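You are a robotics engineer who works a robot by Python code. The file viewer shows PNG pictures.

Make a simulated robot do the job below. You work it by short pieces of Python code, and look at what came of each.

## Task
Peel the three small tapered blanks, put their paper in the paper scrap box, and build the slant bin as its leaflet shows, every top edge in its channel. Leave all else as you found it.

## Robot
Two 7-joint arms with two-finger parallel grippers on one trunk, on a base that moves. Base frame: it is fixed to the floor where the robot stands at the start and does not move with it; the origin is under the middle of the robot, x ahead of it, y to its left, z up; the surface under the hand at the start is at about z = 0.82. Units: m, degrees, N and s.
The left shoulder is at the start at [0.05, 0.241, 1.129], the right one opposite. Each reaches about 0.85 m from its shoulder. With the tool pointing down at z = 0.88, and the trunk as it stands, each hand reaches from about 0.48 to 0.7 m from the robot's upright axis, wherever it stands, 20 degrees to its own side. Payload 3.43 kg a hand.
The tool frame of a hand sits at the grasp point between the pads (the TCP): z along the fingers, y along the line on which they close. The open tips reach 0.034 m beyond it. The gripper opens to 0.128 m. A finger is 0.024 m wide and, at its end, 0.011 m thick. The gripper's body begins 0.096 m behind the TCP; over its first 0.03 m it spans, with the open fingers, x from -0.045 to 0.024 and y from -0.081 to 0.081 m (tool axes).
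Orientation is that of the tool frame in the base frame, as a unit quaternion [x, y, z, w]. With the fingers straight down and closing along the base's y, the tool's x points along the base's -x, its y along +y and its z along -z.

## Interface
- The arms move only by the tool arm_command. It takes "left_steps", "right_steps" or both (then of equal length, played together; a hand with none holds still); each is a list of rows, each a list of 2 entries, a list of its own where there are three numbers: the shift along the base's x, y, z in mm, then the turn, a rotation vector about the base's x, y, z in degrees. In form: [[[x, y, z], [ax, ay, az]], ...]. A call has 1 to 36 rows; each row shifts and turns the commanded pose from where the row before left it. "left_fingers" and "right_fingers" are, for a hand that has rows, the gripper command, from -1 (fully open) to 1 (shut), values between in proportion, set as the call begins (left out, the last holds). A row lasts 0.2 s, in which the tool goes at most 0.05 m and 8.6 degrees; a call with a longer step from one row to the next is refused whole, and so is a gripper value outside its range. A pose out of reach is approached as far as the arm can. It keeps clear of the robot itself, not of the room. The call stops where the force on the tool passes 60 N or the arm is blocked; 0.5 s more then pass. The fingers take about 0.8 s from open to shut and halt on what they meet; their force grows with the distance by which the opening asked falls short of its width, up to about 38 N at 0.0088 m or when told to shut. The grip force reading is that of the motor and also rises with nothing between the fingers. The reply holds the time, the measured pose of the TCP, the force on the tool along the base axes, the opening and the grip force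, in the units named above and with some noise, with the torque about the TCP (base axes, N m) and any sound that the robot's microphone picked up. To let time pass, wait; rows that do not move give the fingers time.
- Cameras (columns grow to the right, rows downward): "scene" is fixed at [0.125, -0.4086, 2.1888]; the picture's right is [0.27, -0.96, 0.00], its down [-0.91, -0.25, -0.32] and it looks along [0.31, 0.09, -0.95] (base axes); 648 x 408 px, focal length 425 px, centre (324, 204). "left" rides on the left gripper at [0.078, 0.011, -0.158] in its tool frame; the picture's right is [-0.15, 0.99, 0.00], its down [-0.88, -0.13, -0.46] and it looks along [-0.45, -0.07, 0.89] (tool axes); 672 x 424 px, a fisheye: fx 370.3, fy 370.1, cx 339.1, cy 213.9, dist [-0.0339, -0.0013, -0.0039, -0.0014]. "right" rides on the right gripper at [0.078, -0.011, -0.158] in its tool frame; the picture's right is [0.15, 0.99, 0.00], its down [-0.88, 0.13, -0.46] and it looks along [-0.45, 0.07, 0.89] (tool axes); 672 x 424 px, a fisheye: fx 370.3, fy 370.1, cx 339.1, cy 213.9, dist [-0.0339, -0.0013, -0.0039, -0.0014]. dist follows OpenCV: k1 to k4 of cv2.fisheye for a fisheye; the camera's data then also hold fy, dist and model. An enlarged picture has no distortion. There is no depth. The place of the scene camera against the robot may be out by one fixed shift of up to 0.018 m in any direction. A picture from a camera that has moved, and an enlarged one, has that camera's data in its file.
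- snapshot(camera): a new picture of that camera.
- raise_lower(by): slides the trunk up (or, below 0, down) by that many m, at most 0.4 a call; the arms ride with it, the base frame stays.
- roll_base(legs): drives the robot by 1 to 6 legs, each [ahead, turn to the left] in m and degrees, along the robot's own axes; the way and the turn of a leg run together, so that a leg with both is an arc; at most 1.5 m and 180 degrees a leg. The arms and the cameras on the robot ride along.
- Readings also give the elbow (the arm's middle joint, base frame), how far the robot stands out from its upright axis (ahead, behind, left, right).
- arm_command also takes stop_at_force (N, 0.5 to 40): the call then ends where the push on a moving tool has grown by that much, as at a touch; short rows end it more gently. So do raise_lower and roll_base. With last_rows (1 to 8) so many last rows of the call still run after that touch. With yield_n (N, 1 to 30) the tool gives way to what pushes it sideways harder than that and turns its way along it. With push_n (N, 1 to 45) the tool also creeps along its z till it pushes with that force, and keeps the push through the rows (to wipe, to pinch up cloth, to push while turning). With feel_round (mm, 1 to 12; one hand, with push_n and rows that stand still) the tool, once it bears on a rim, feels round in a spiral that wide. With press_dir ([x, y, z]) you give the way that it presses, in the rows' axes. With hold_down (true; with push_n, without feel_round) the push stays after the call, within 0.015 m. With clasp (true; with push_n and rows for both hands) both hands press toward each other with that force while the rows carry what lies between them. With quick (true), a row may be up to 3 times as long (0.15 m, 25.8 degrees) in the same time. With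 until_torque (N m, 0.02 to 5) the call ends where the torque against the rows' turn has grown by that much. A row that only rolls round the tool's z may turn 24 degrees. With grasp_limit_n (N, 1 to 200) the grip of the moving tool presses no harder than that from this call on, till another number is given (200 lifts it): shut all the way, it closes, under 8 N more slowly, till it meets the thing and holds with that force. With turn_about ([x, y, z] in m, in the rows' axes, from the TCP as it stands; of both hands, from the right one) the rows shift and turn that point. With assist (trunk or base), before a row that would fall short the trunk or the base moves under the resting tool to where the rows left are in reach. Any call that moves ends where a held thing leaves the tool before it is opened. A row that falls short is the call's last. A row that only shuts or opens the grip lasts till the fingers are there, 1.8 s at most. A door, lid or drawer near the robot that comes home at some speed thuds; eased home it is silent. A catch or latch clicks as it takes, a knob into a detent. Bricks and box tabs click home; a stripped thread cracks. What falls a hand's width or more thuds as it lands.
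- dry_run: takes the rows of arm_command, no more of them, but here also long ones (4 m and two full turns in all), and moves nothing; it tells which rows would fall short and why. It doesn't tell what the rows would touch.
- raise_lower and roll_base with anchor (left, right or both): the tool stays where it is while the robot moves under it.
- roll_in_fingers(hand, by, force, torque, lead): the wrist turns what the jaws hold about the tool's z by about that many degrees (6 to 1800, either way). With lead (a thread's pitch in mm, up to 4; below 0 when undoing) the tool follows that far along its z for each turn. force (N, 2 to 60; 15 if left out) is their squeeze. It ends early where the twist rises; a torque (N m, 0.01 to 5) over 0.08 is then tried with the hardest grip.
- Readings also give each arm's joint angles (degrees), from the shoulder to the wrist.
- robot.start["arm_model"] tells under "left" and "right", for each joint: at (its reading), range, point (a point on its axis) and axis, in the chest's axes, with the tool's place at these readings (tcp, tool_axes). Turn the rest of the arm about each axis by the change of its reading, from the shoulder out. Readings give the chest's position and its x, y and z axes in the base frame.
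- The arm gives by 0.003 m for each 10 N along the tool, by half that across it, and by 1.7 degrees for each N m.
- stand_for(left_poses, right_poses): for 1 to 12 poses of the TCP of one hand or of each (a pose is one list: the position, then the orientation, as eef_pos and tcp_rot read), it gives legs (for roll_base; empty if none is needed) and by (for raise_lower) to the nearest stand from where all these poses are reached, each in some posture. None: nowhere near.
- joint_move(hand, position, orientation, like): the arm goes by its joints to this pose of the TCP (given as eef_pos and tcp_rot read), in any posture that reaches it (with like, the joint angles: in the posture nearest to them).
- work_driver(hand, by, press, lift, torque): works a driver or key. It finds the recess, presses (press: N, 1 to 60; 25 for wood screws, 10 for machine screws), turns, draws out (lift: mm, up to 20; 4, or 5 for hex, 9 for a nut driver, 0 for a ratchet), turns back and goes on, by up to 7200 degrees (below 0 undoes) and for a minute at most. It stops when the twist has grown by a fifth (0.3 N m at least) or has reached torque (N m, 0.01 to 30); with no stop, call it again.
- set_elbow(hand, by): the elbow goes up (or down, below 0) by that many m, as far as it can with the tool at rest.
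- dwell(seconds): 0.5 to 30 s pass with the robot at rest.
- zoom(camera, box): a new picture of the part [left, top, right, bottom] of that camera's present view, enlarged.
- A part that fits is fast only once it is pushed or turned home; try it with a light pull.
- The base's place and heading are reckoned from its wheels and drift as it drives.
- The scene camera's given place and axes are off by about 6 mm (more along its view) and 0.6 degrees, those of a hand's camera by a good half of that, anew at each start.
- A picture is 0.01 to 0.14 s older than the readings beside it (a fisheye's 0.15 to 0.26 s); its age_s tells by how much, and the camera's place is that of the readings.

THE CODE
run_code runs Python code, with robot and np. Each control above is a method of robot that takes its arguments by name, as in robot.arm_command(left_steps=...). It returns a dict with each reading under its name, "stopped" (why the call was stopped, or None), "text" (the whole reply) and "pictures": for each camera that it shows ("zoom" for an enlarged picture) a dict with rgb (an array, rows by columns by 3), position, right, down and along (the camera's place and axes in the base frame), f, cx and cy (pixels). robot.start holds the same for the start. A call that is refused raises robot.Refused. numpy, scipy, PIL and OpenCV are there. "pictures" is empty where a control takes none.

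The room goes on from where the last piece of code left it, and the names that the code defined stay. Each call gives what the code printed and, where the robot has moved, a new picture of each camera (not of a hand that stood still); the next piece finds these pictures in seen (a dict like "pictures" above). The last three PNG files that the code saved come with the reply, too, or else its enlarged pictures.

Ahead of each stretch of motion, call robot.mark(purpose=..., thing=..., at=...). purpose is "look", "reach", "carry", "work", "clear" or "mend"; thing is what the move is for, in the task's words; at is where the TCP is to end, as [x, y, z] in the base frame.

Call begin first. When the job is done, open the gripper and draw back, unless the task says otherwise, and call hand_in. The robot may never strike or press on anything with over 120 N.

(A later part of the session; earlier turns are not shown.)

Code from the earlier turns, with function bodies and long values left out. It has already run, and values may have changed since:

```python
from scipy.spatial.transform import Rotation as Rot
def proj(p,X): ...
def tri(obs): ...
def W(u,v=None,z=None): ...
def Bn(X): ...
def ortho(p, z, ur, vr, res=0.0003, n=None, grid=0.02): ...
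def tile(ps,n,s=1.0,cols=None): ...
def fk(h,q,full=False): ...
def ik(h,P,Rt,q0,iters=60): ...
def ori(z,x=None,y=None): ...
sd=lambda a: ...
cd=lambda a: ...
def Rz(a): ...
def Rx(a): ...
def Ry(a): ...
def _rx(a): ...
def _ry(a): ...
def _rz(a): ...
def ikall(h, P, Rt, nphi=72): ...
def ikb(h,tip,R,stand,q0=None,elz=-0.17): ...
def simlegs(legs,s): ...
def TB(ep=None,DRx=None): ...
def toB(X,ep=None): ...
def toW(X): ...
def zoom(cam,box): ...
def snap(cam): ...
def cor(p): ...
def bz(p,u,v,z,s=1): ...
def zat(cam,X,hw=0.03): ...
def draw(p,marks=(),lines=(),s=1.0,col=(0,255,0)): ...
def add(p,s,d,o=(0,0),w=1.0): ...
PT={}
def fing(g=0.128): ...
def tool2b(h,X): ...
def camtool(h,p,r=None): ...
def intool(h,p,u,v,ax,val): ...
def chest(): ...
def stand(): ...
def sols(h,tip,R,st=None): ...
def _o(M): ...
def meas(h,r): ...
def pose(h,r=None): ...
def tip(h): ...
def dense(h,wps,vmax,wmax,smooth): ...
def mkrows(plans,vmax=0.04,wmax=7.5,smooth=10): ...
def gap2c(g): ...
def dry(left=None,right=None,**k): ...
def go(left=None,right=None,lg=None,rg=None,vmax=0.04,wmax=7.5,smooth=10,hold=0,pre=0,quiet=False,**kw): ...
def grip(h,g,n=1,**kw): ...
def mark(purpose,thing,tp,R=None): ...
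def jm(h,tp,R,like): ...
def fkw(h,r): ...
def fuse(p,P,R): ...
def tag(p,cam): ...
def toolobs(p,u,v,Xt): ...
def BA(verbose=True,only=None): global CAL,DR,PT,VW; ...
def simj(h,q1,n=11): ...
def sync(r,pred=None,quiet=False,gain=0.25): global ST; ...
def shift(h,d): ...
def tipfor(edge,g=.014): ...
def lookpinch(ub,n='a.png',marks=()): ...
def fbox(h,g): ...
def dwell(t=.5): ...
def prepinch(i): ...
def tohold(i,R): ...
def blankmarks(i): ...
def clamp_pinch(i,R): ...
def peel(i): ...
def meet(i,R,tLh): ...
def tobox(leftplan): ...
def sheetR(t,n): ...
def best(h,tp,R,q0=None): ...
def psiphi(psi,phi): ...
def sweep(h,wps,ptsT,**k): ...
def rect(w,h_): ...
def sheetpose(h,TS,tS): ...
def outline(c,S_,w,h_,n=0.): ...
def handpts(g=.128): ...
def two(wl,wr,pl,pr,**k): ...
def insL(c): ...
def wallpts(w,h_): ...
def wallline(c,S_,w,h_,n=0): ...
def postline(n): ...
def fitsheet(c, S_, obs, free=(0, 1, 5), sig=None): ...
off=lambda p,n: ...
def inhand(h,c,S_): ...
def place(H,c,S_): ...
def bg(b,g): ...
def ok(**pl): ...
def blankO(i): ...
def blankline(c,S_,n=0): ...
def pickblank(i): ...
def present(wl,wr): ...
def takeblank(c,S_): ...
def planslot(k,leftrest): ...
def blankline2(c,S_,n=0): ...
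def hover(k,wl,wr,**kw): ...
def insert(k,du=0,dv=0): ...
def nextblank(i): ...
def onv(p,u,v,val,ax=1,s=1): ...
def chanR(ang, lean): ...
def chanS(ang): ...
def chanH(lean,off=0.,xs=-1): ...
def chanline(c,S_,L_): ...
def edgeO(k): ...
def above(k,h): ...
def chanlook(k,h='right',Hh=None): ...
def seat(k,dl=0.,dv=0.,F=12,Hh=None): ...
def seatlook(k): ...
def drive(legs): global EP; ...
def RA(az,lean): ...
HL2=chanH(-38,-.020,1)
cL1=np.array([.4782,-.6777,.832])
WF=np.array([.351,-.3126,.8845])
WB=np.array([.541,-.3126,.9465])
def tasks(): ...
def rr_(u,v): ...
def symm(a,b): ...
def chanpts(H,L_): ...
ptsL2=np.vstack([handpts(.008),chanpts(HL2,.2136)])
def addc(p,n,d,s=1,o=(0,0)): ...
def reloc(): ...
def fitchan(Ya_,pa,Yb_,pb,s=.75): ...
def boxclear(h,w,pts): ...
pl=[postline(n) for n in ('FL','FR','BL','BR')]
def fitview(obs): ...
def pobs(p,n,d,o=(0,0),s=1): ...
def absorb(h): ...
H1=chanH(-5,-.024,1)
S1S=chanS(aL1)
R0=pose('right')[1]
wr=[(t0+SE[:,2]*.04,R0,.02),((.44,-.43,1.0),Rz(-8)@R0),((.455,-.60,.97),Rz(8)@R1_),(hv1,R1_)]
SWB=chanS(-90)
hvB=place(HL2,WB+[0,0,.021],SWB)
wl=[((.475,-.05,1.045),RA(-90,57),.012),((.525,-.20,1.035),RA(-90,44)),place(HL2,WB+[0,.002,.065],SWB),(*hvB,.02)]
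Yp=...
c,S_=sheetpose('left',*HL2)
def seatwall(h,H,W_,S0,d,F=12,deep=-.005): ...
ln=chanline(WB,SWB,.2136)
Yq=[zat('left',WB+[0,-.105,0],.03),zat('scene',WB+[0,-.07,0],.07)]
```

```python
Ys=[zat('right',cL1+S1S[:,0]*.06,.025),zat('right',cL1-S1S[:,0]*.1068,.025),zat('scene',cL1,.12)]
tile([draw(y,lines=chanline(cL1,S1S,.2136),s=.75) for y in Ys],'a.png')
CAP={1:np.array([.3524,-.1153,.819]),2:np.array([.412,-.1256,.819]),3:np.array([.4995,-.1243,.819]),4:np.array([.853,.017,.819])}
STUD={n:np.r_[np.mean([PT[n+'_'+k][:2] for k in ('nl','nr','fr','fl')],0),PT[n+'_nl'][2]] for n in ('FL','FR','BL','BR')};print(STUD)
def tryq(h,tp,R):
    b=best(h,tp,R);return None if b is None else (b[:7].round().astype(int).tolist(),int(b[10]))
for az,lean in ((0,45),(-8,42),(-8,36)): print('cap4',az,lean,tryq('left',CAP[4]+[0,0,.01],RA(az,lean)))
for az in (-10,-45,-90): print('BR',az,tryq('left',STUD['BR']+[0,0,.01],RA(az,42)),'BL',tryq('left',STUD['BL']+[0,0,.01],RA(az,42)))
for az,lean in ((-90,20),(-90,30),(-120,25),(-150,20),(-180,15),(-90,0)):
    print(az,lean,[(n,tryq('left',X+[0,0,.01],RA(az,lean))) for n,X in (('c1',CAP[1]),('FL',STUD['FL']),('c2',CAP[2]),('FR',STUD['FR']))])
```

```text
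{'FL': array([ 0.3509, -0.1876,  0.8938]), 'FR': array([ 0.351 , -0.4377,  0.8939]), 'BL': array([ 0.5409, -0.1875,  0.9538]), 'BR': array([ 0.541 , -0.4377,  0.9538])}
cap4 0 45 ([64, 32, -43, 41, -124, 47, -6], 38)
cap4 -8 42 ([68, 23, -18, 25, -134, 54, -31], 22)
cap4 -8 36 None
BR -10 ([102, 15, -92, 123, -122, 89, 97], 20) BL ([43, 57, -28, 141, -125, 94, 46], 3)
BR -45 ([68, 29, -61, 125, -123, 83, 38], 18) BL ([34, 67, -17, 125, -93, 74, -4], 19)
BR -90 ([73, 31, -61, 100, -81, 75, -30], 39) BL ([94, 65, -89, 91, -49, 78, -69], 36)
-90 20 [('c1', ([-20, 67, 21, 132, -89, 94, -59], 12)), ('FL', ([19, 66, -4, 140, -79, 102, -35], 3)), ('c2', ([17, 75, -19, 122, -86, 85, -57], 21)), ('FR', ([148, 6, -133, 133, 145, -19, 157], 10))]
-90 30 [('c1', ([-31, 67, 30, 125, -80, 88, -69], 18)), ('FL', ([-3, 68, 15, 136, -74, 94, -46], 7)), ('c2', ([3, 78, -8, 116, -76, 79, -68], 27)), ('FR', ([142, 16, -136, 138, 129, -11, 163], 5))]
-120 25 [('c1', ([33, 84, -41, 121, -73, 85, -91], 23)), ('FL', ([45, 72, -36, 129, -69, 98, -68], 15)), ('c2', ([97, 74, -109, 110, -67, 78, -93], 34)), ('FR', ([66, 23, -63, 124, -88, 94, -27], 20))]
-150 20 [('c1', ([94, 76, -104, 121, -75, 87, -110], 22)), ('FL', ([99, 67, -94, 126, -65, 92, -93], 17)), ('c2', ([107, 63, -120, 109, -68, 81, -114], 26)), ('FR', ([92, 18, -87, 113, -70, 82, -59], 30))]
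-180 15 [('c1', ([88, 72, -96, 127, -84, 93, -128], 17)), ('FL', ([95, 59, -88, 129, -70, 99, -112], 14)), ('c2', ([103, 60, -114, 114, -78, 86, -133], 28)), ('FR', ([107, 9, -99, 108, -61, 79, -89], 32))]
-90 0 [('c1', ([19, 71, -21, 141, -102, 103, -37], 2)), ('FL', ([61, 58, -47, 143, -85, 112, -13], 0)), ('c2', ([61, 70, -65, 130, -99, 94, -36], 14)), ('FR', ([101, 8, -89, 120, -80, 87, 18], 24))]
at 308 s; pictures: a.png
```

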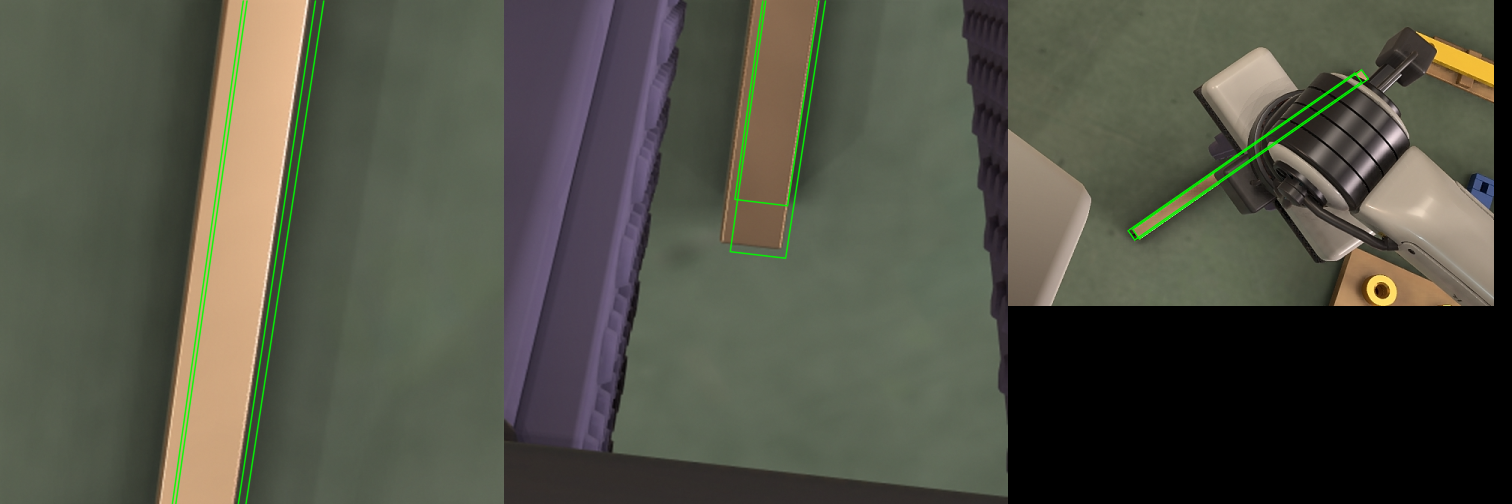

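```python
e0=(bz(Ys[1],217,243,.834,.75)+bz(Ys[1],279,249,.834,.75))/2000;e1=bz(Ys[0],265.5,0,.834,.75)/1000;e2=bz(Ys[0],197.5,503,.834,.75)/1000
aL1=np.degrees(np.arctan2(*(e1-e0)[1::-1]));print(aL1,np.degrees(np.arctan2(*(e2-e0)[1::-1])),'width',np.linalg.norm(bz(Ys[0],222,0,.834,.75)-bz(Ys[0],309,0,.834,.75)))
S1S=chanS(aL1);cL1=np.r_[(e0+S1S[:,0]*.1068)[:2],.832];print(cL1)
Y=zoom('scene',[275,70,345,170]);tile([draw(Y,marks=[CAP[4]+[0,0,.017],[.735,-.075,.82],[.735+.52*.28,-.075,1.1]])],'a.png',1.4);print(Y['rgb'].shape)
```

```text
-32.471192290848506 -32.58463665159332 width 9.128526715741096
[ 0.4801 -0.677   0.832 ]
(408, 648, 3)
at 308 s; pictures: a.png
```

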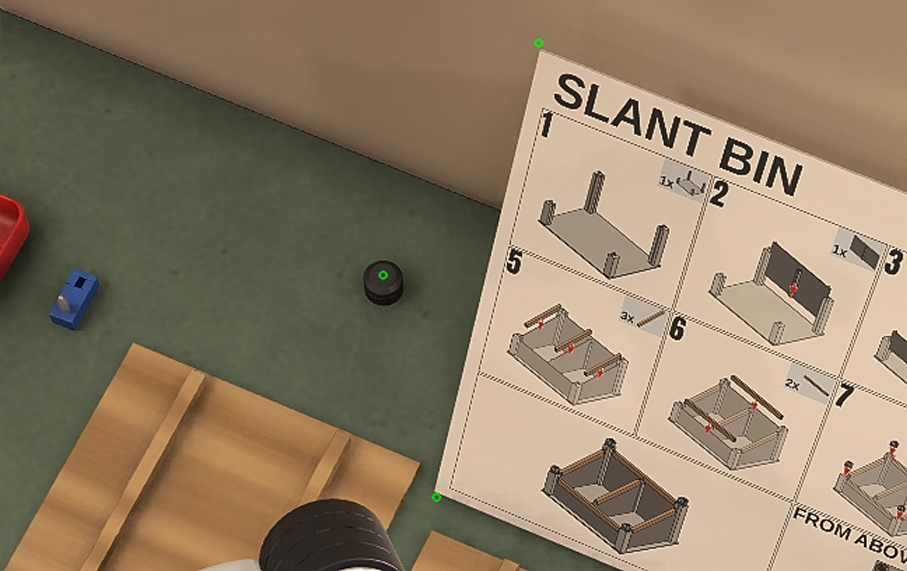

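```python
tp1,R1_=place(H1,cL1,S1S)
mark('reach','last long channel',tp1,R1_)
r=go(right=[(tp1+[0,0,.022],R1_,.02),(tp1,R1_,.010)],lg=.024,smooth=6,hold=1)
Ys=[zat('right',cL1+S1S[:,0]*.09,.03),zat('right',tp1,.035),zat('right',cL1-S1S[:,0]*.1068,.025)]
tile([draw(y,lines=chanline(cL1,S1S,.2136),marks=[tip('right')],s=.75) for y in Ys],'a.png')
```

```text
left tip [ 541.9 -291.5  941.9]  err [-0.2  0.   0.1] [ 0.02 -0.01  0.  ] F [-0.9  0.7  0. ] T [ 0.01 -0.02  0.  ] gap 0.0241 0.1 q [91, 54, -87, 100, -60, 68, -51]
right tip [ 459.6 -664.2  821.9]  err [-1.3  0.   1.5] [-0.05 -0.2  -0.16] F [0.1 0.2 0. ] T [-0.02 -0.   -0.02] gap 0.0262 0.0 q [101, 62, -110, 131, -99, 80, 105]
t 310.1 stopped None chest z 1.13 []
at 310 s; pictures: scene, right, left, a.png
```

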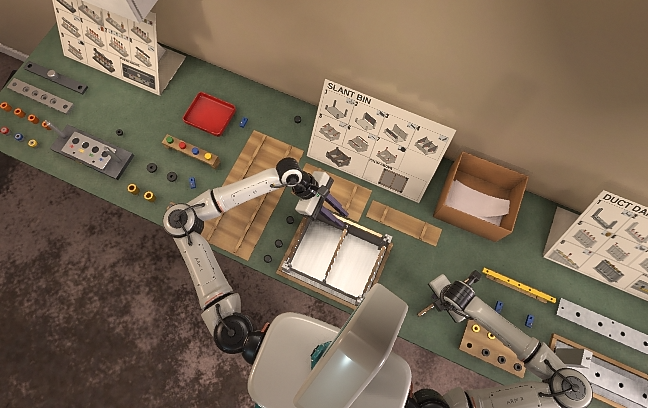

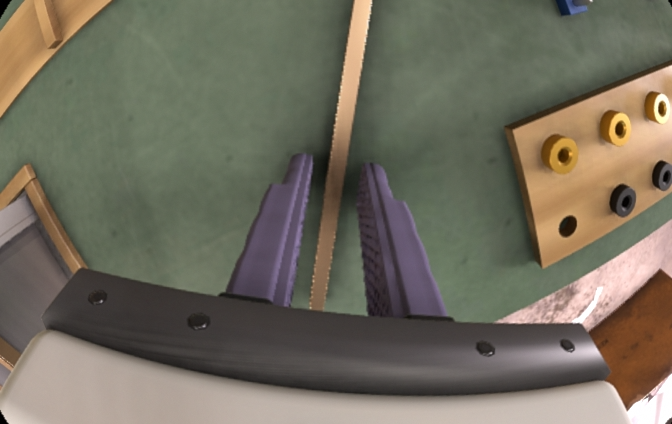

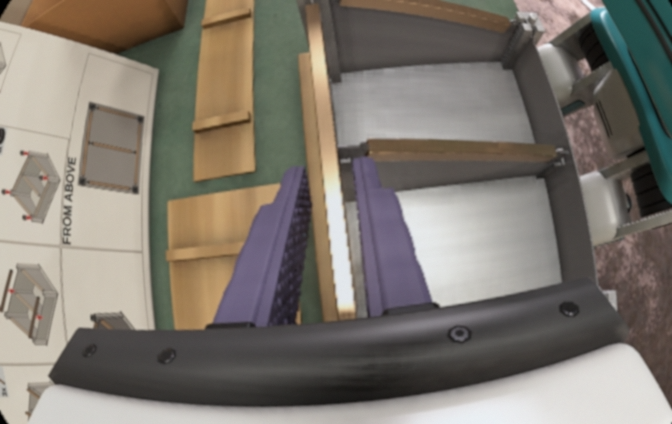

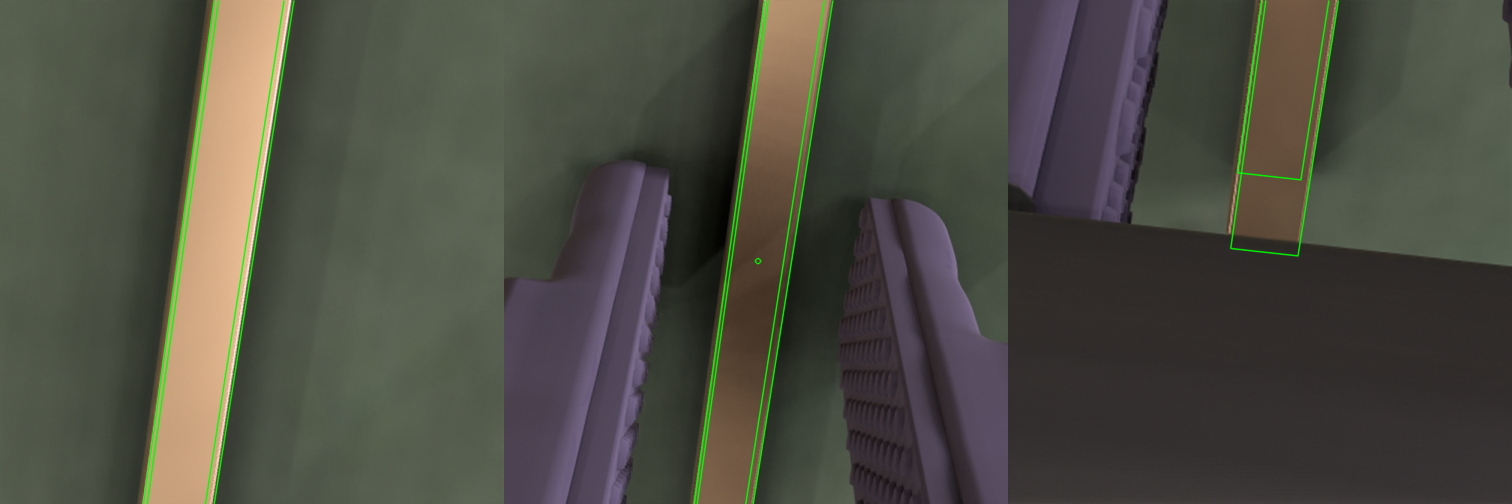

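```python
r=grip('right',0,2)
SWF=chanS(90);hvF=place(H1,WF+[0,0,.021],SWF)
pts1=np.vstack([handpts(.008),chanpts(H1,.2136)])
wr=[(tp1+[0,0,.05],R1_,.02),place(H1,np.array([.47,-.62,.975]),chanS(5)),place(H1,np.array([.385,-.42,.995]),chanS(68)),place(H1,WF+[0,-.002,.07],SWF),(*hvF,.02)]
t0=tip('left');R0=pose('left')[1];tLv=np.array([.545,-.075,1.02]);RLv=RA(-100,52)
wl=[(t0+[0,.008,.05],R0,.02),(tLv,RLv)]
print(ok(left=wl,right=wr));sweep('right',wr,pts1);sweep('left',wl,handpts(.04));two(wl,wr,handpts(.04),pts1)
def predcam(h,tp,R,Xs):
    p=cor(snap(h));P0_,R0_=pose(h);P1_=np.array(tp)-.034*R[:,2];dR=R@R0_.T;q=dict(p);q['position']=P1_+dR@(p['position']-P0_)
    for k in ('right','down','along'): q[k]=dR@p[k]
    print(proj(q,np.array(Xs)).round())
predcam('left',tLv,RLv,[WF+[0,.107,0],WF+[0,-.107,0],WB+[0,.107,0],WB+[0,-.107,0]])
T,Q=dense('right',wr,.04,7.5,10);X=(T[::5,None]+np.einsum('nij,mj->nmi',Rot.from_quat(Q[::5]).as_matrix(),pts1)).reshape(-1,3);print('min u',X[:,0].min())
```

```text
right tip [ 459.6 -664.2  821.9]  err [-0.9  0.   1.1] [-0.03 -0.11 -0.07] F [ 0.   0.2 -0.3] T [-0.01 -0.   -0.02] gap 0.0084 37.9 q [101, 62, -110, 131, -99, 80, 105]
t 311.1 stopped None chest z 1.13 []
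24 every row is in reach
True
{'leaflet': 273, 'zmin': 819, 'FL': 7, 'FR': 7, 'BL': 154, 'BR': 18, 'other': 115}
{'leaflet': 215, 'zmin': 942, 'FL': 151, 'FR': 207, 'BL': 44, 'BR': 136, 'other': 372}
hand to hand [280, 281, 284, 287, 287, 288, 282, 248, 221, 206, 199, 211, 234, 242]
[[484. 100.]
 [412.   2.]
 [311. 103.]
 [277.  -5.]]
min u 0.2699999999999999
at 311 s; pictures: scene, right
```

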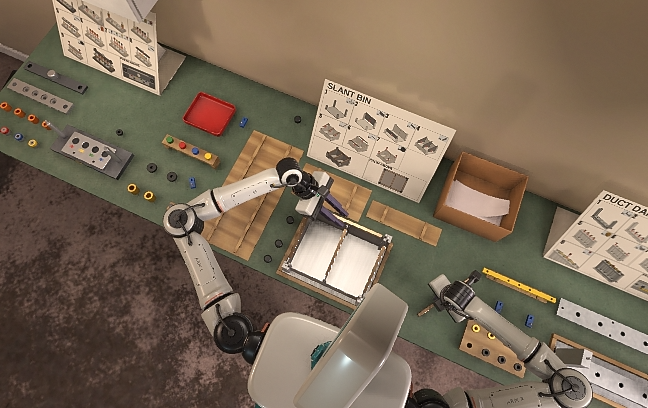

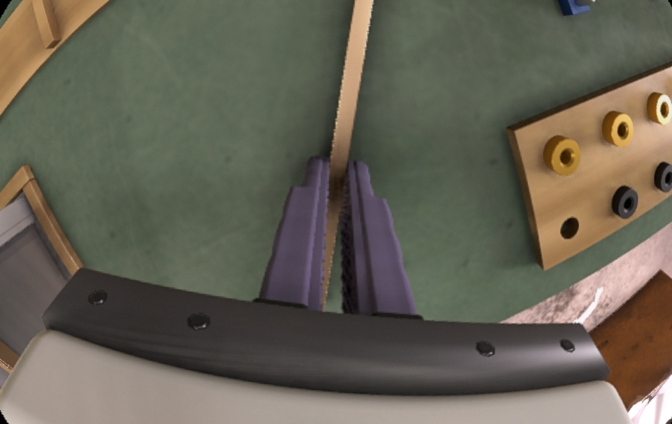

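```python
wr=[(tp1+[0,0,.05],R1_,.02),place(H1,np.array([.44,-.62,.98]),chanS(8)),place(H1,np.array([.368,-.42,.995]),chanS(70)),place(H1,WF+[0,-.002,.07],SWF),(*hvF,.02)]
RLv=RA(-100,57);wl=[(t0+[0,.008,.05],R0,.02),(tLv,RLv)]
assert ok(left=wl,right=wr);sweep('right',wr,pts1)
mark('carry','last long channel',*hvF)
r=go(left=wl,right=wr,lg=.040,hold=2)
c,S_=sheetpose('right',*H1);ln=chanline(c,S_,.2136)+[[WF+[0,s*.1076,0] for s in (1,-1)]]+chanline(WB,SWB,.2136)
Yp=[zat('left',WF+[0,.113,.01],.022),zat('left',WF+[0,-.113,.01],.022),zat('left',WB+[0,.113,0],.022),zat('left',WB+[0,-.113,0],.022)]
tile([draw(y,lines=pl+ln,s=1) for y in Yp],'a.png',cols=2)
```

```text
24 every row is in reach
{'leaflet': 301, 'zmin': 819, 'FL': 7, 'FR': 7, 'BL': 164, 'BR': 39, 'other': 132}
left tip [ 545.3  -74.1 1015.5]  err [ 0.2  0.8 -4.3] [ 0.23 -0.33  0.04] F [-0.2  0.4 -0.1] T [-0.02 -0.02  0.02] gap 0.0402 0.0 q [88, 57, -77, 51, -41, 111, -95]
right tip [ 351.1 -336.7  895.3]  err [ 0.5 -0.6  1.1] [ 0.04  0.13 -0.07] F [ 0.2  0.3 -0.7] T [0.01 0.01 0.02] gap 0.0084 38.1 q [104, 2, -94, 113, -80, 77, 24]
t 316.4 stopped None chest z 1.1301 []
at 316 s; pictures: scene, right, left, a.png
```

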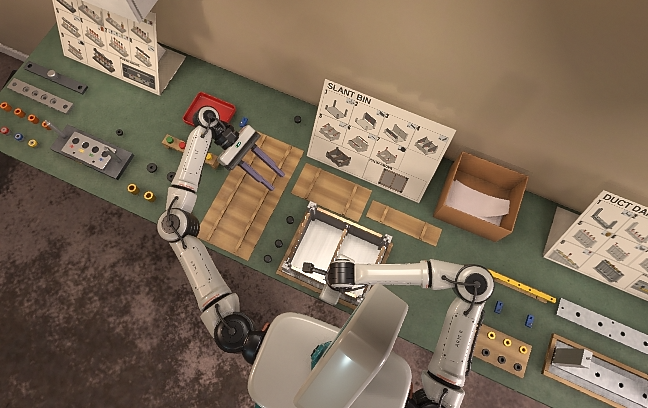

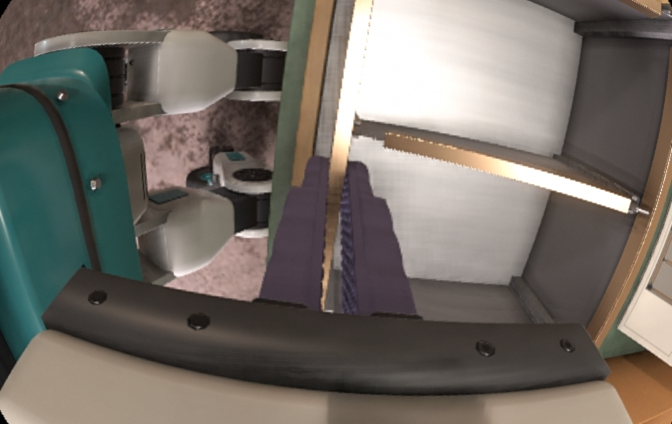

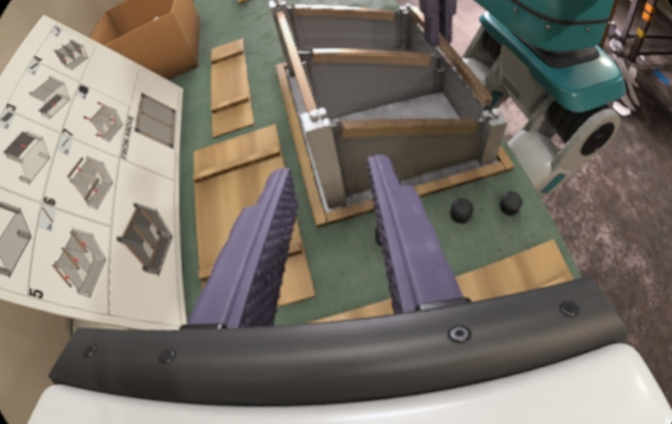

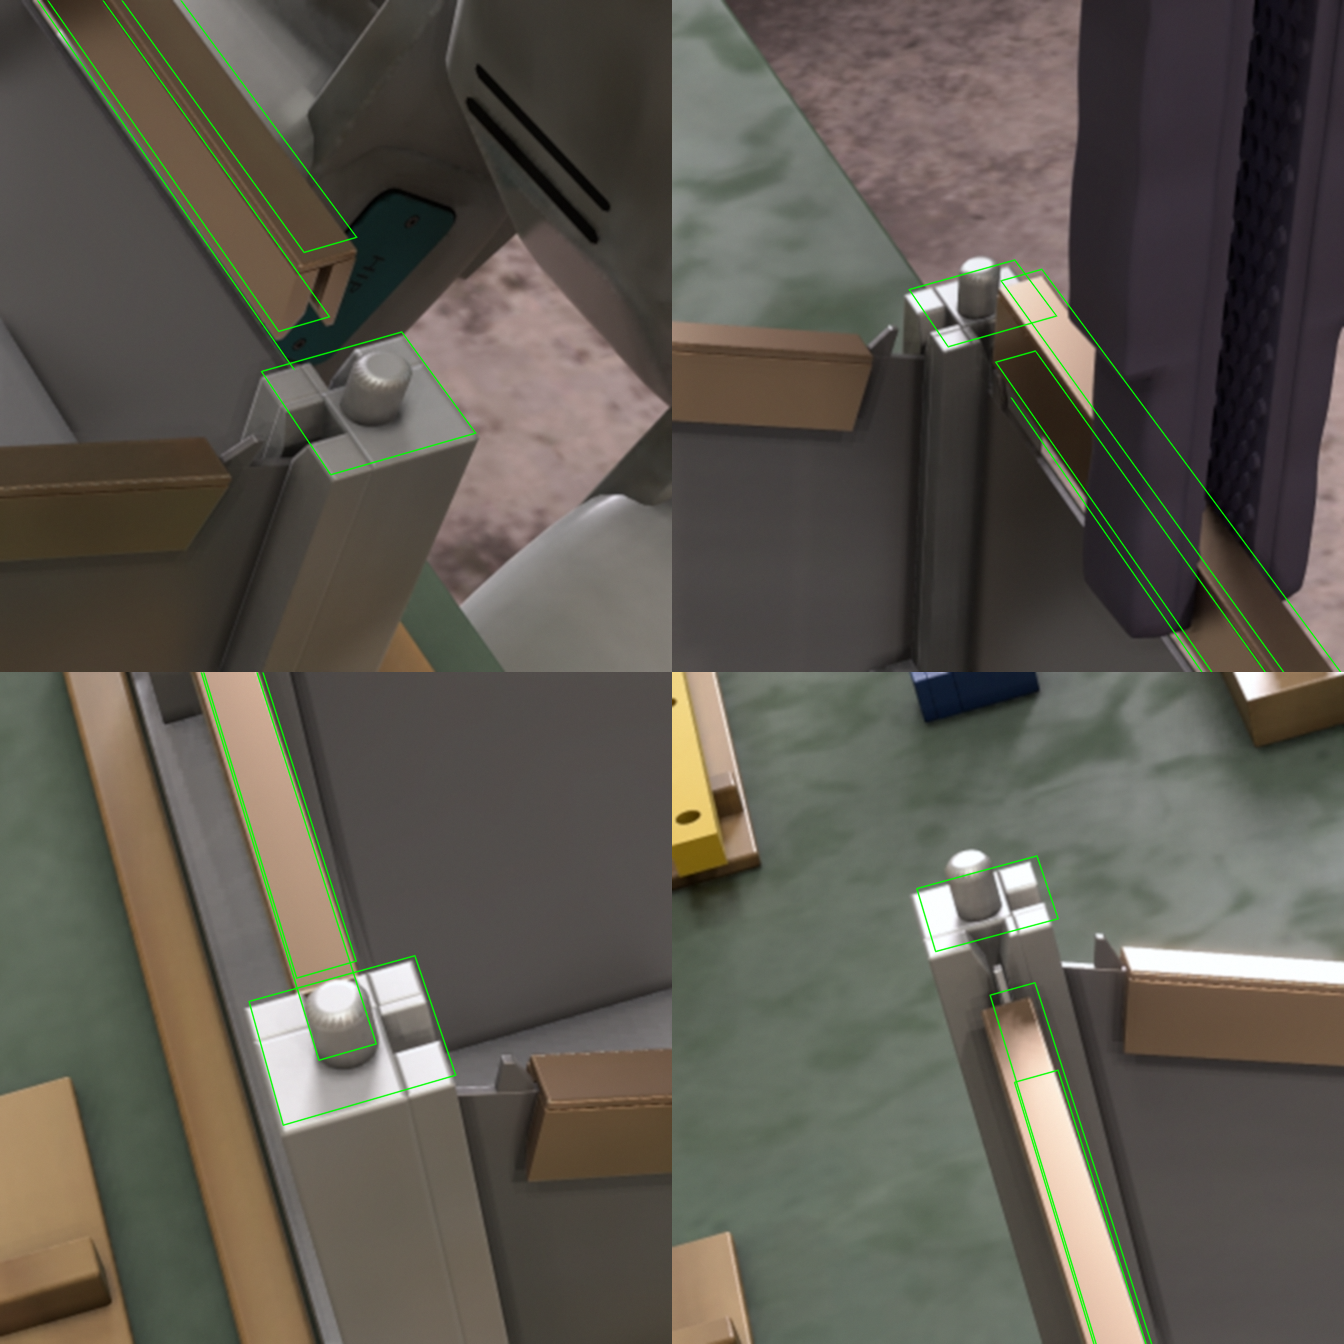

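```python
fitview(pobs(Yp[0],'FL',dict(nl=(477,438),fl=(334,479),fr=(265,378),nr=(403,337)))+pobs(Yp[2],'BL',dict(nl=(456,1085),fl=(284,1134),fr=(246,1009),nr=(412,962)),(0,672))+pobs(Yp[3],'BR',dict(fr=(913,895),nr=(1032,863),fl=(930,955),nl=(1052,925)),(672,672))+pobs(Yp[1],'FR',dict(fr=(905,294),fl=(944,351)),(672,0)))
print('model',(c*1000).round(1))
for u,v,uu in ((301,268,.3554),(357,253,.3466),(281,341,.3554),(330,327,.3466)): print('left end',onv(Yp[0],u,v,uu,0),bz(Yp[0],u,v,c[2]+.002 if v<300 else c[2]-.013))
print('right end',bz(Yp[1],999-672,284,c[2]+.002),bz(Yp[1],1043-672,273,c[2]+.002))
print('back ch far end',bz(Yp[3],983-672,1011-672,.948),bz(Yp[3],1032-672,997-672,.948))
Yq=[zat('right',WF+[0,.01,0],.03),zat('right',WB+[-.01,0,0],.03),zat('right',WB+[-.01,.11,0],.03),zat('right',WF+[.02,-.115,0],.03)]
tile([draw(y,lines=pl+ln,s=1) for y in Yq],'a.png',cols=2)
```

```text
('left', 316.4) [0.1 0.2 0.4 0.1 0.2 0.2 0.2 0.3 0.2 0.2 0.4 0.2 0.1 0.2] [-0.5 -0.9  1.3] [0.09 0.06 0.13]
model [ 351.1 -312.8  905.8]
left end [ 355.4 -205.8  906. ] [ 356.7 -204.2  907.8]
left end [ 346.6 -206.1  905.5] [ 348.3 -204.   907.8]
left end [ 355.4 -205.   892.8] [ 355.4 -205.   892.8]
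left end [ 346.6 -206.4  891.2] [ 347.7 -205.   892.8]
right end [ 354.8 -419.7  907.8] [ 346.3 -419.3  907.8]
back ch far end [ 545.9 -417.6  948. ] [ 537.1 -417.7  948. ]
at 316 s; pictures: a.png
```

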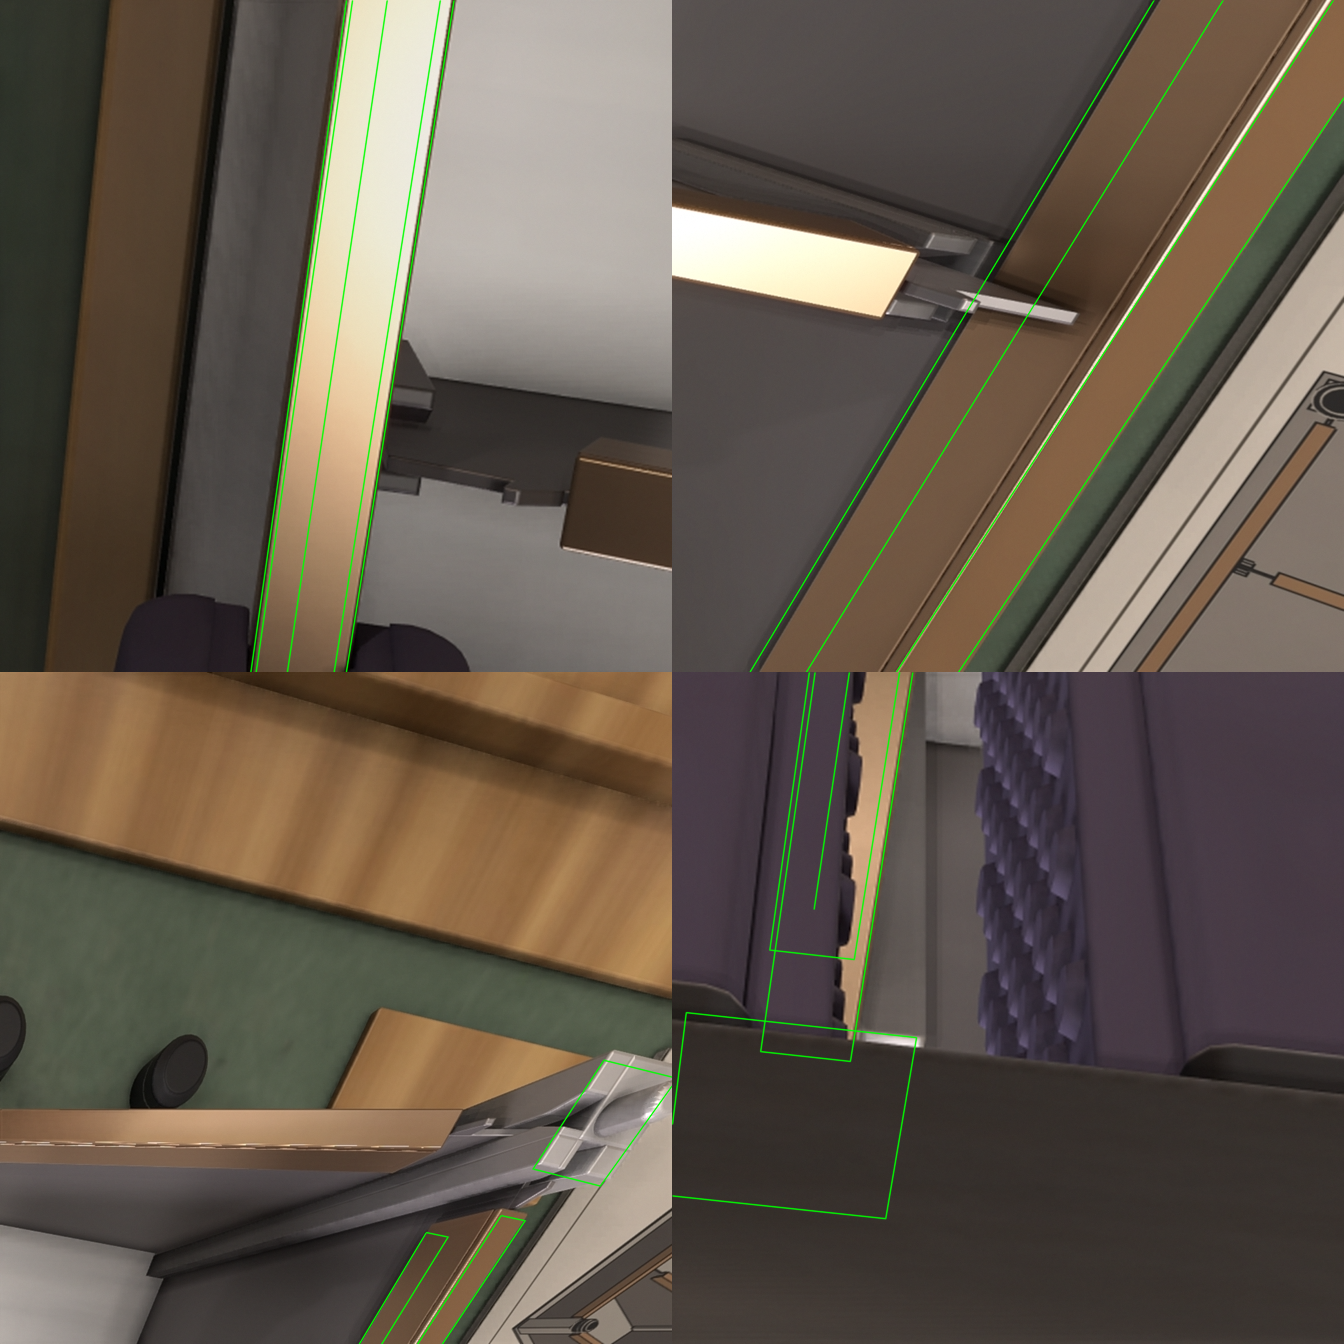

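```python
absorb('left')
mark('work','last long channel on the front wall',*place(H1,WF,SWF))
r=seatwall('right',H1,WF,SWF,np.array([0,-.0002,0]),deep=-.0045)
ln=chanline(WF,SWF,.2136)
Yq=[zat('left',WF+[0,.105,0],.025),zat('left',WF+[0,-.105,0],.025)]
tile([draw(y,lines=pl+ln,s=1) for y in Yq],'a.png',cols=2)
```

```text
tip moved by [-0.1 -1.7 -0.5] [-0.07  0.01 -0.15]
right tip [ 350.5 -336.3  874.5]  err [-0.4  0.3  4.9] [ 0.29  0.07 -0.1 ] F [ 0.1 -1.4  8.4] T [0.1  0.08 0.  ] gap 0.0084 37.9 q [102, 2, -96, 114, -83, 75, 24]
t 318.0 stopped None chest z 1.1303 ['heard: snap']
over seat [-0.4  0.2  0.6]
at 318 s; pictures: scene, right, a.png
```

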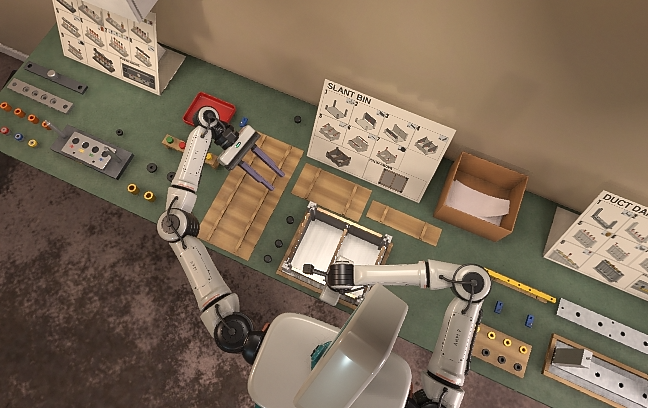

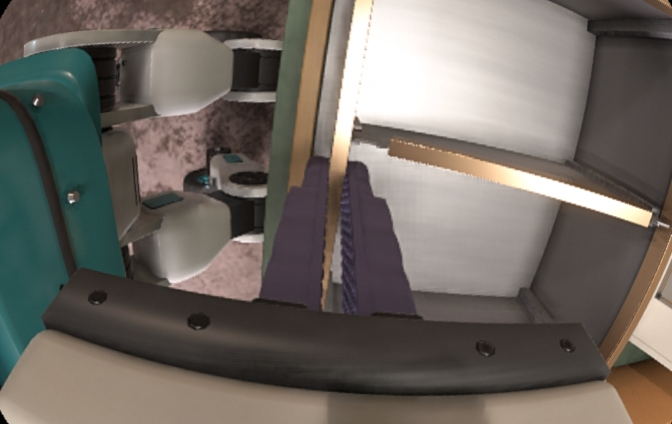

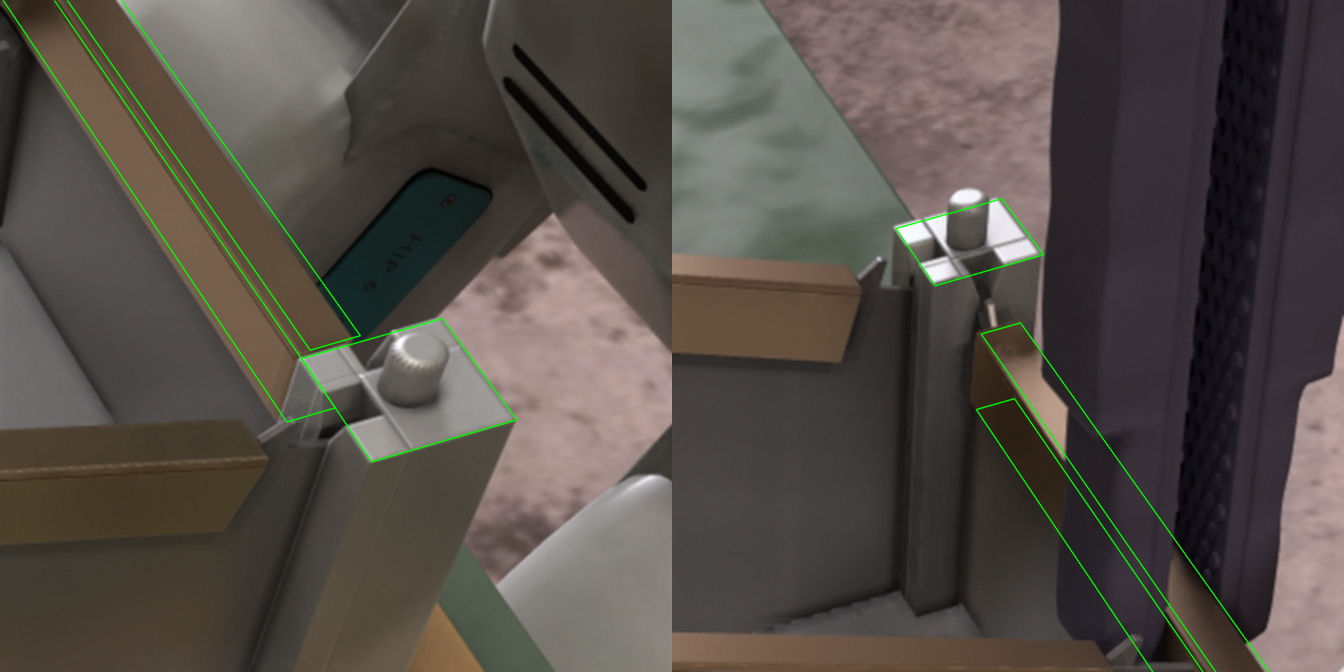

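```python
def capH(lean,d): return ori([sd(lean),0,-cd(lean)],x=[1,0,0]),np.array([d,0,.0015+.012*sd(lean)])
def leafclear(h,w,pts):
    T,Q=dense(h,w,.04,7.5,10);X=(T[::4,None]+np.einsum('nij,mj->nmi',Rot.from_quat(Q[::4]).as_matrix(),pts)).reshape(-1,3)
    a=np.array([.52,0,1])/np.hypot(.52,1);W_=X-[.735,-.075,.82];s=np.clip(W_@a,0,.32);v=np.clip(W_[:,1],-.42,0)
    print('leaflet plate',np.linalg.norm(W_-np.outer(s,a)-np.outer(v,[0,1,0]),axis=1).min().round(3),'max u',X[:,0].max().round(3))
def densehand(g): return np.vstack([handpts(g),[[x,y,z] for x in (-.045,-.01,.024) for y in (-.085,.085) for z in (-.13,-.15,-.17,-.19)]])
HK4=capH(46,.007);az4=-6;tpk,Rk=place(HK4,CAP[4],chanS(az4));hvk=tpk-Rk[:,2]*.05+[0,0,.008]
wl=[((.64,.02,.99),RA(-45,48)),(hvk-Rk[:,2]*.05+[0,.01,0],Rk),(hvk,Rk,.03)]
t0=tip('right');R0=pose('right')[1];tRv=np.array([.44,-.61,1.03]);RRv=RA(90,50)
wr=[(t0+[0,-.004,.06],R0,.02),((.38,-.45,1.0),RA(90,22)),(tRv,RRv)]
print(ok(left=wl,right=wr));leafclear('left',wl+[(tpk,Rk)],densehand(.04));sweep('right',wr,handpts(.024))
```

```text
17 every row is in reach
True
leaflet plate 0.024 max u 0.863
{'leaflet': 393, 'zmin': 874, 'FL': 138, 'FR': 72, 'BL': 166, 'BR': 110, 'other': 274}
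at 318 s; pictures: scene
```

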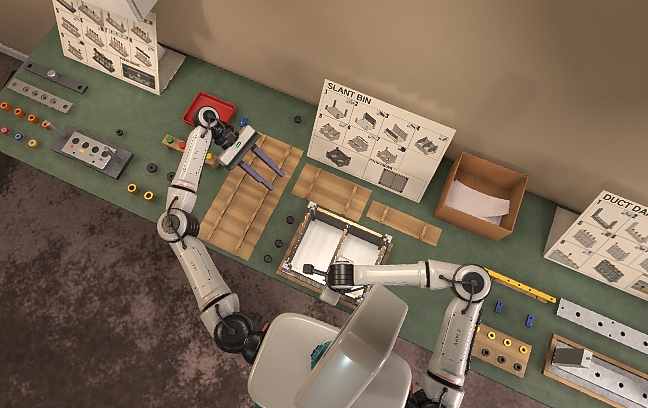

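```python
mark('clear','last long channel on the front wall',tRv,RRv)
grip('right',.022)
mark('reach','far cap',hvk,Rk)
r=go(left=wl,right=wr,hold=2)
def capline(c,S_=np.eye(3)):
    a=np.radians(np.arange(0,361,15));ring=lambda r_,z:[c+S_@np.array([r_*np.cos(t),r_*np.sin(t),z]) for t in a]
    return [ring(.007,.017),ring(.010,0)]
lnb=chanline(WF,SWF,.2136)+chanline(WB,SWB,.2136)
Yk=zat('left',CAP[4]+[0,0,.01],.022)
Yp=[zat('right',WF+[0,-.113,0],.022),zat('right',WB+[0,-.113,0],.022),zat('right',WF+[0,.113,0],.022),zat('right',WB+[0,.113,0],.022)]
tile([draw(y,lines=pl+lnb,s=1) for y in Yp],'b.png',cols=2);tile([draw(Yk,lines=capline(CAP[4]))],'a.png')
```

```text
right tip [ 350.5 -336.3  874.5]  err [-0.2  0.1 -0. ] [-0.01 -0.02  0.01] F [ 0.2 -0.1  0.2] T [-0.01 -0.06  0.02] gap 0.0224 0.2 q [102, 2, -96, 114, -83, 75, 25]
t 319.2 stopped None chest z 1.1301 []
left tip [824.1  19.9 872. ]  err [-0.4 -0.5  0.6] [-0.11  0.11 -0.11] F [ 0.2 -0.   0.3] T [ 0.03 -0.04  0.  ] gap 0.0402 0.1 q [84, 48, -92, 55, -87, 36, -4]
right tip [ 441.1 -610.8 1025.9]  err [ 1.  -0.7 -4. ] [-0.32 -0.38  0.1 ] F [ 0.4 -0.2  0.2] T [0. 0. 0.] gap 0.0224 0.1 q [84, 89, -70, 122, -42, 72, -56]
t 323.1 stopped None chest z 1.1311 []
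Traceback (most recent call last):
  File "code148", line 11, in <module>
    Yp=[zat('right',WF+[0,-.113,0],.022),zat('right',WB+[0,-.113,0],.022),zat('right',WF+[0,.113,0],.022),zat('right',WB+[0,.113,0],.022)]
                                                                          ~~~^^^^^^^^^^^^^^^^^^^^^^^^^^^^
  File "code18", line 26, in zat
    return zoom(cam,[max(0,u-h),max(0,v-h),min(Ww,u+h),min(Hh_,v+h)])
  File "code18", line 9, in zoom
    def zoom(cam,box): return tag(robot.zoom(camera=cam,box=[float(b) for b in box])['pictures']['zoom'],cam)
                                  ~~~~~~~~~~^^^^^^^^^^^^^^^^^^^^^^^^^^^^^^^^^^^^^^^^
Refused: -3.3416224952288243 is not a number from 0 to 424
at 323 s; pictures: scene, right, left, 890_zoom.png, 892_zoom.png, 893_zoom.png
```

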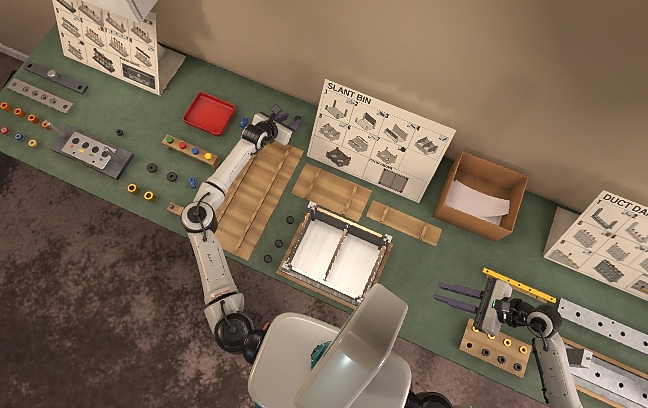

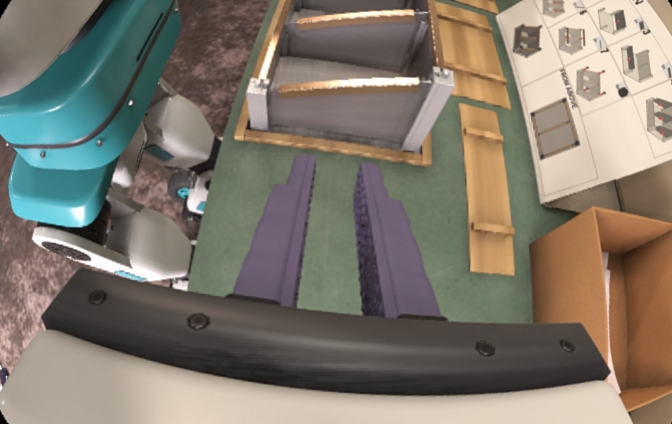

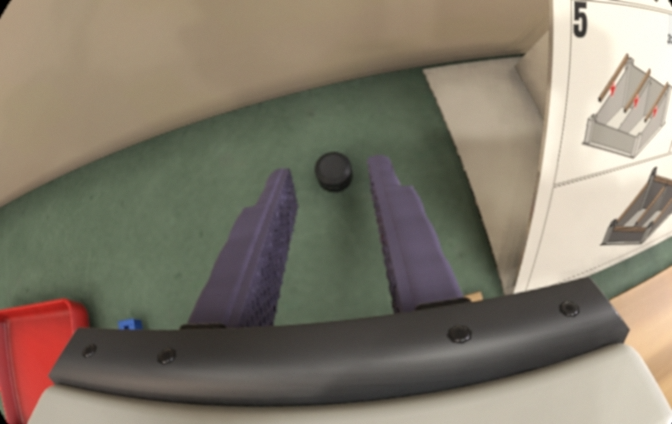

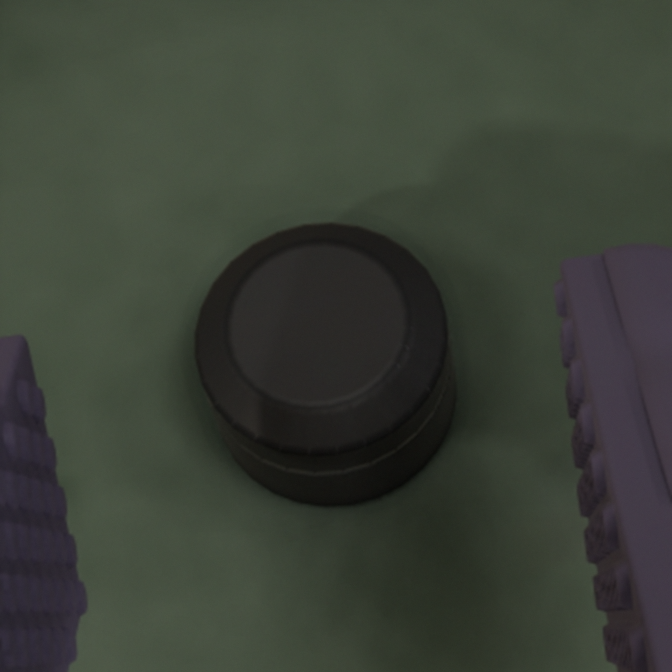

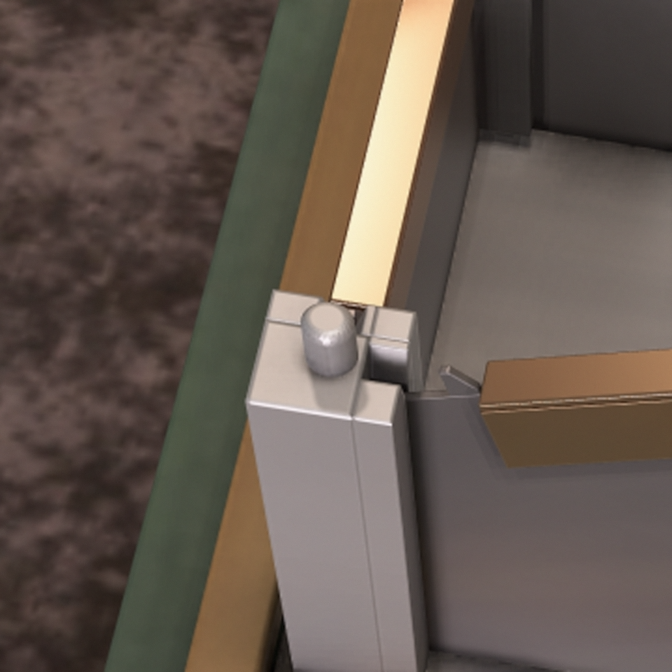

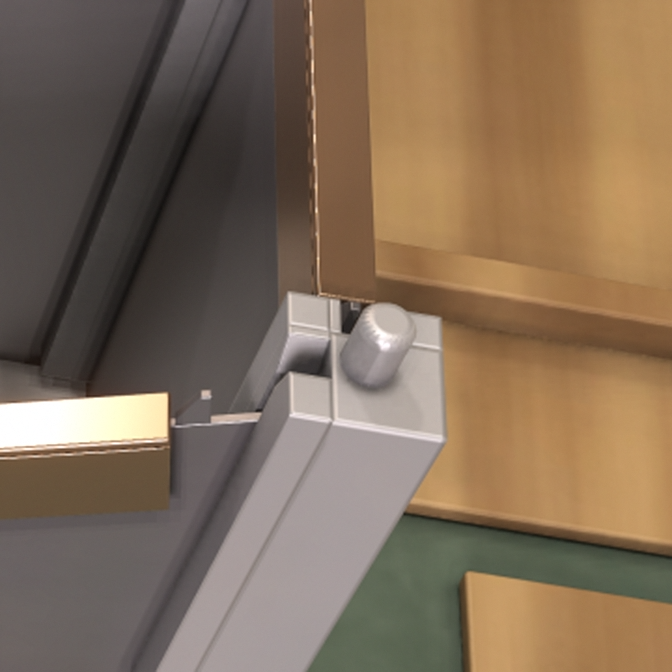

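```python
Yr_=[zat('right',WF+[0,-.113,0],.022),zat('right',WB+[0,-.113,0],.022)]
fitview(pobs(Yr_[0],'FR',dict(nr=(247,403),fr=(392,426),nl=(273,290),fl=(417,312)))+pobs(Yr_[1],'BR',dict(nr=(290,417),fr=(445,440),nl=(288,292),fl=(441,316))))
for nm,a_1,b_1 in (('front',(Yr_[0],384,307),(Yq[1],978-672,335)),('front',(Yr_[0],331,300),(Yq[1],1021-672,323)),('back',(Yr_[1],375,301),(Yp[3],983-672,1011-672)),('back',(Yr_[1],317,296),(Yp[3],1032-672,997-672))):
    X,e=tri([(cor(a_1[0]),*a_1[1:]),(cor(b_1[0]),*b_1[1:])]);print(nm,(X*1000).round(1),e)
absorb('right')
print('cap4',bz(Yk,318,324,.836),'top dia',np.linalg.norm(bz(Yk,228,330,.836)-bz(Yk,409,319,.836)),'shoulder dia',np.linalg.norm(bz(Yk,195,345,.833)-bz(Yk,450,330,.833)),'near foot',bz(Yk,335,507,.819),'near shoulder',bz(Yk,328,452,.833),'far shoulder',bz(Yk,314,224,.833))
Ysc=zat('scene',[.446,-.3126,.91],.16)
tile([draw(Ysc,lines=lnb,s=2)],'b.png');tile([draw(Yk,lines=capline(CAP[4]))],'a.png')
```

```text
('right', 323.1) [0.2 0.2 0.1 0.3 0.3 0.2 0.1 0.2] [-0.8 -0.   0.3] [-0.06 -0.17  0.03]
front [ 355.3 -419.8  886.2] [0.1, 0.1]
front [ 346.7 -419.8  886. ] [0.1, 0.1]
back [ 546.4 -417.8  946.9] [0.5, 0.5]
back [ 537.7 -418.5  946.7] [0.4, 0.4]
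tip moved by [-1.3 -0.2 -0.5] [-0.08  0.17  0.03]
cap4 [851.6  18.3 836. ] top dia 17.61192777636794 shoulder dia 25.063918289046498 near foot [839.6  21.1 819. ] near shoulder [839.5  20.2 833. ] far shoulder [864.   16.6 833. ]
at 323 s; pictures: b.png, a.png
```

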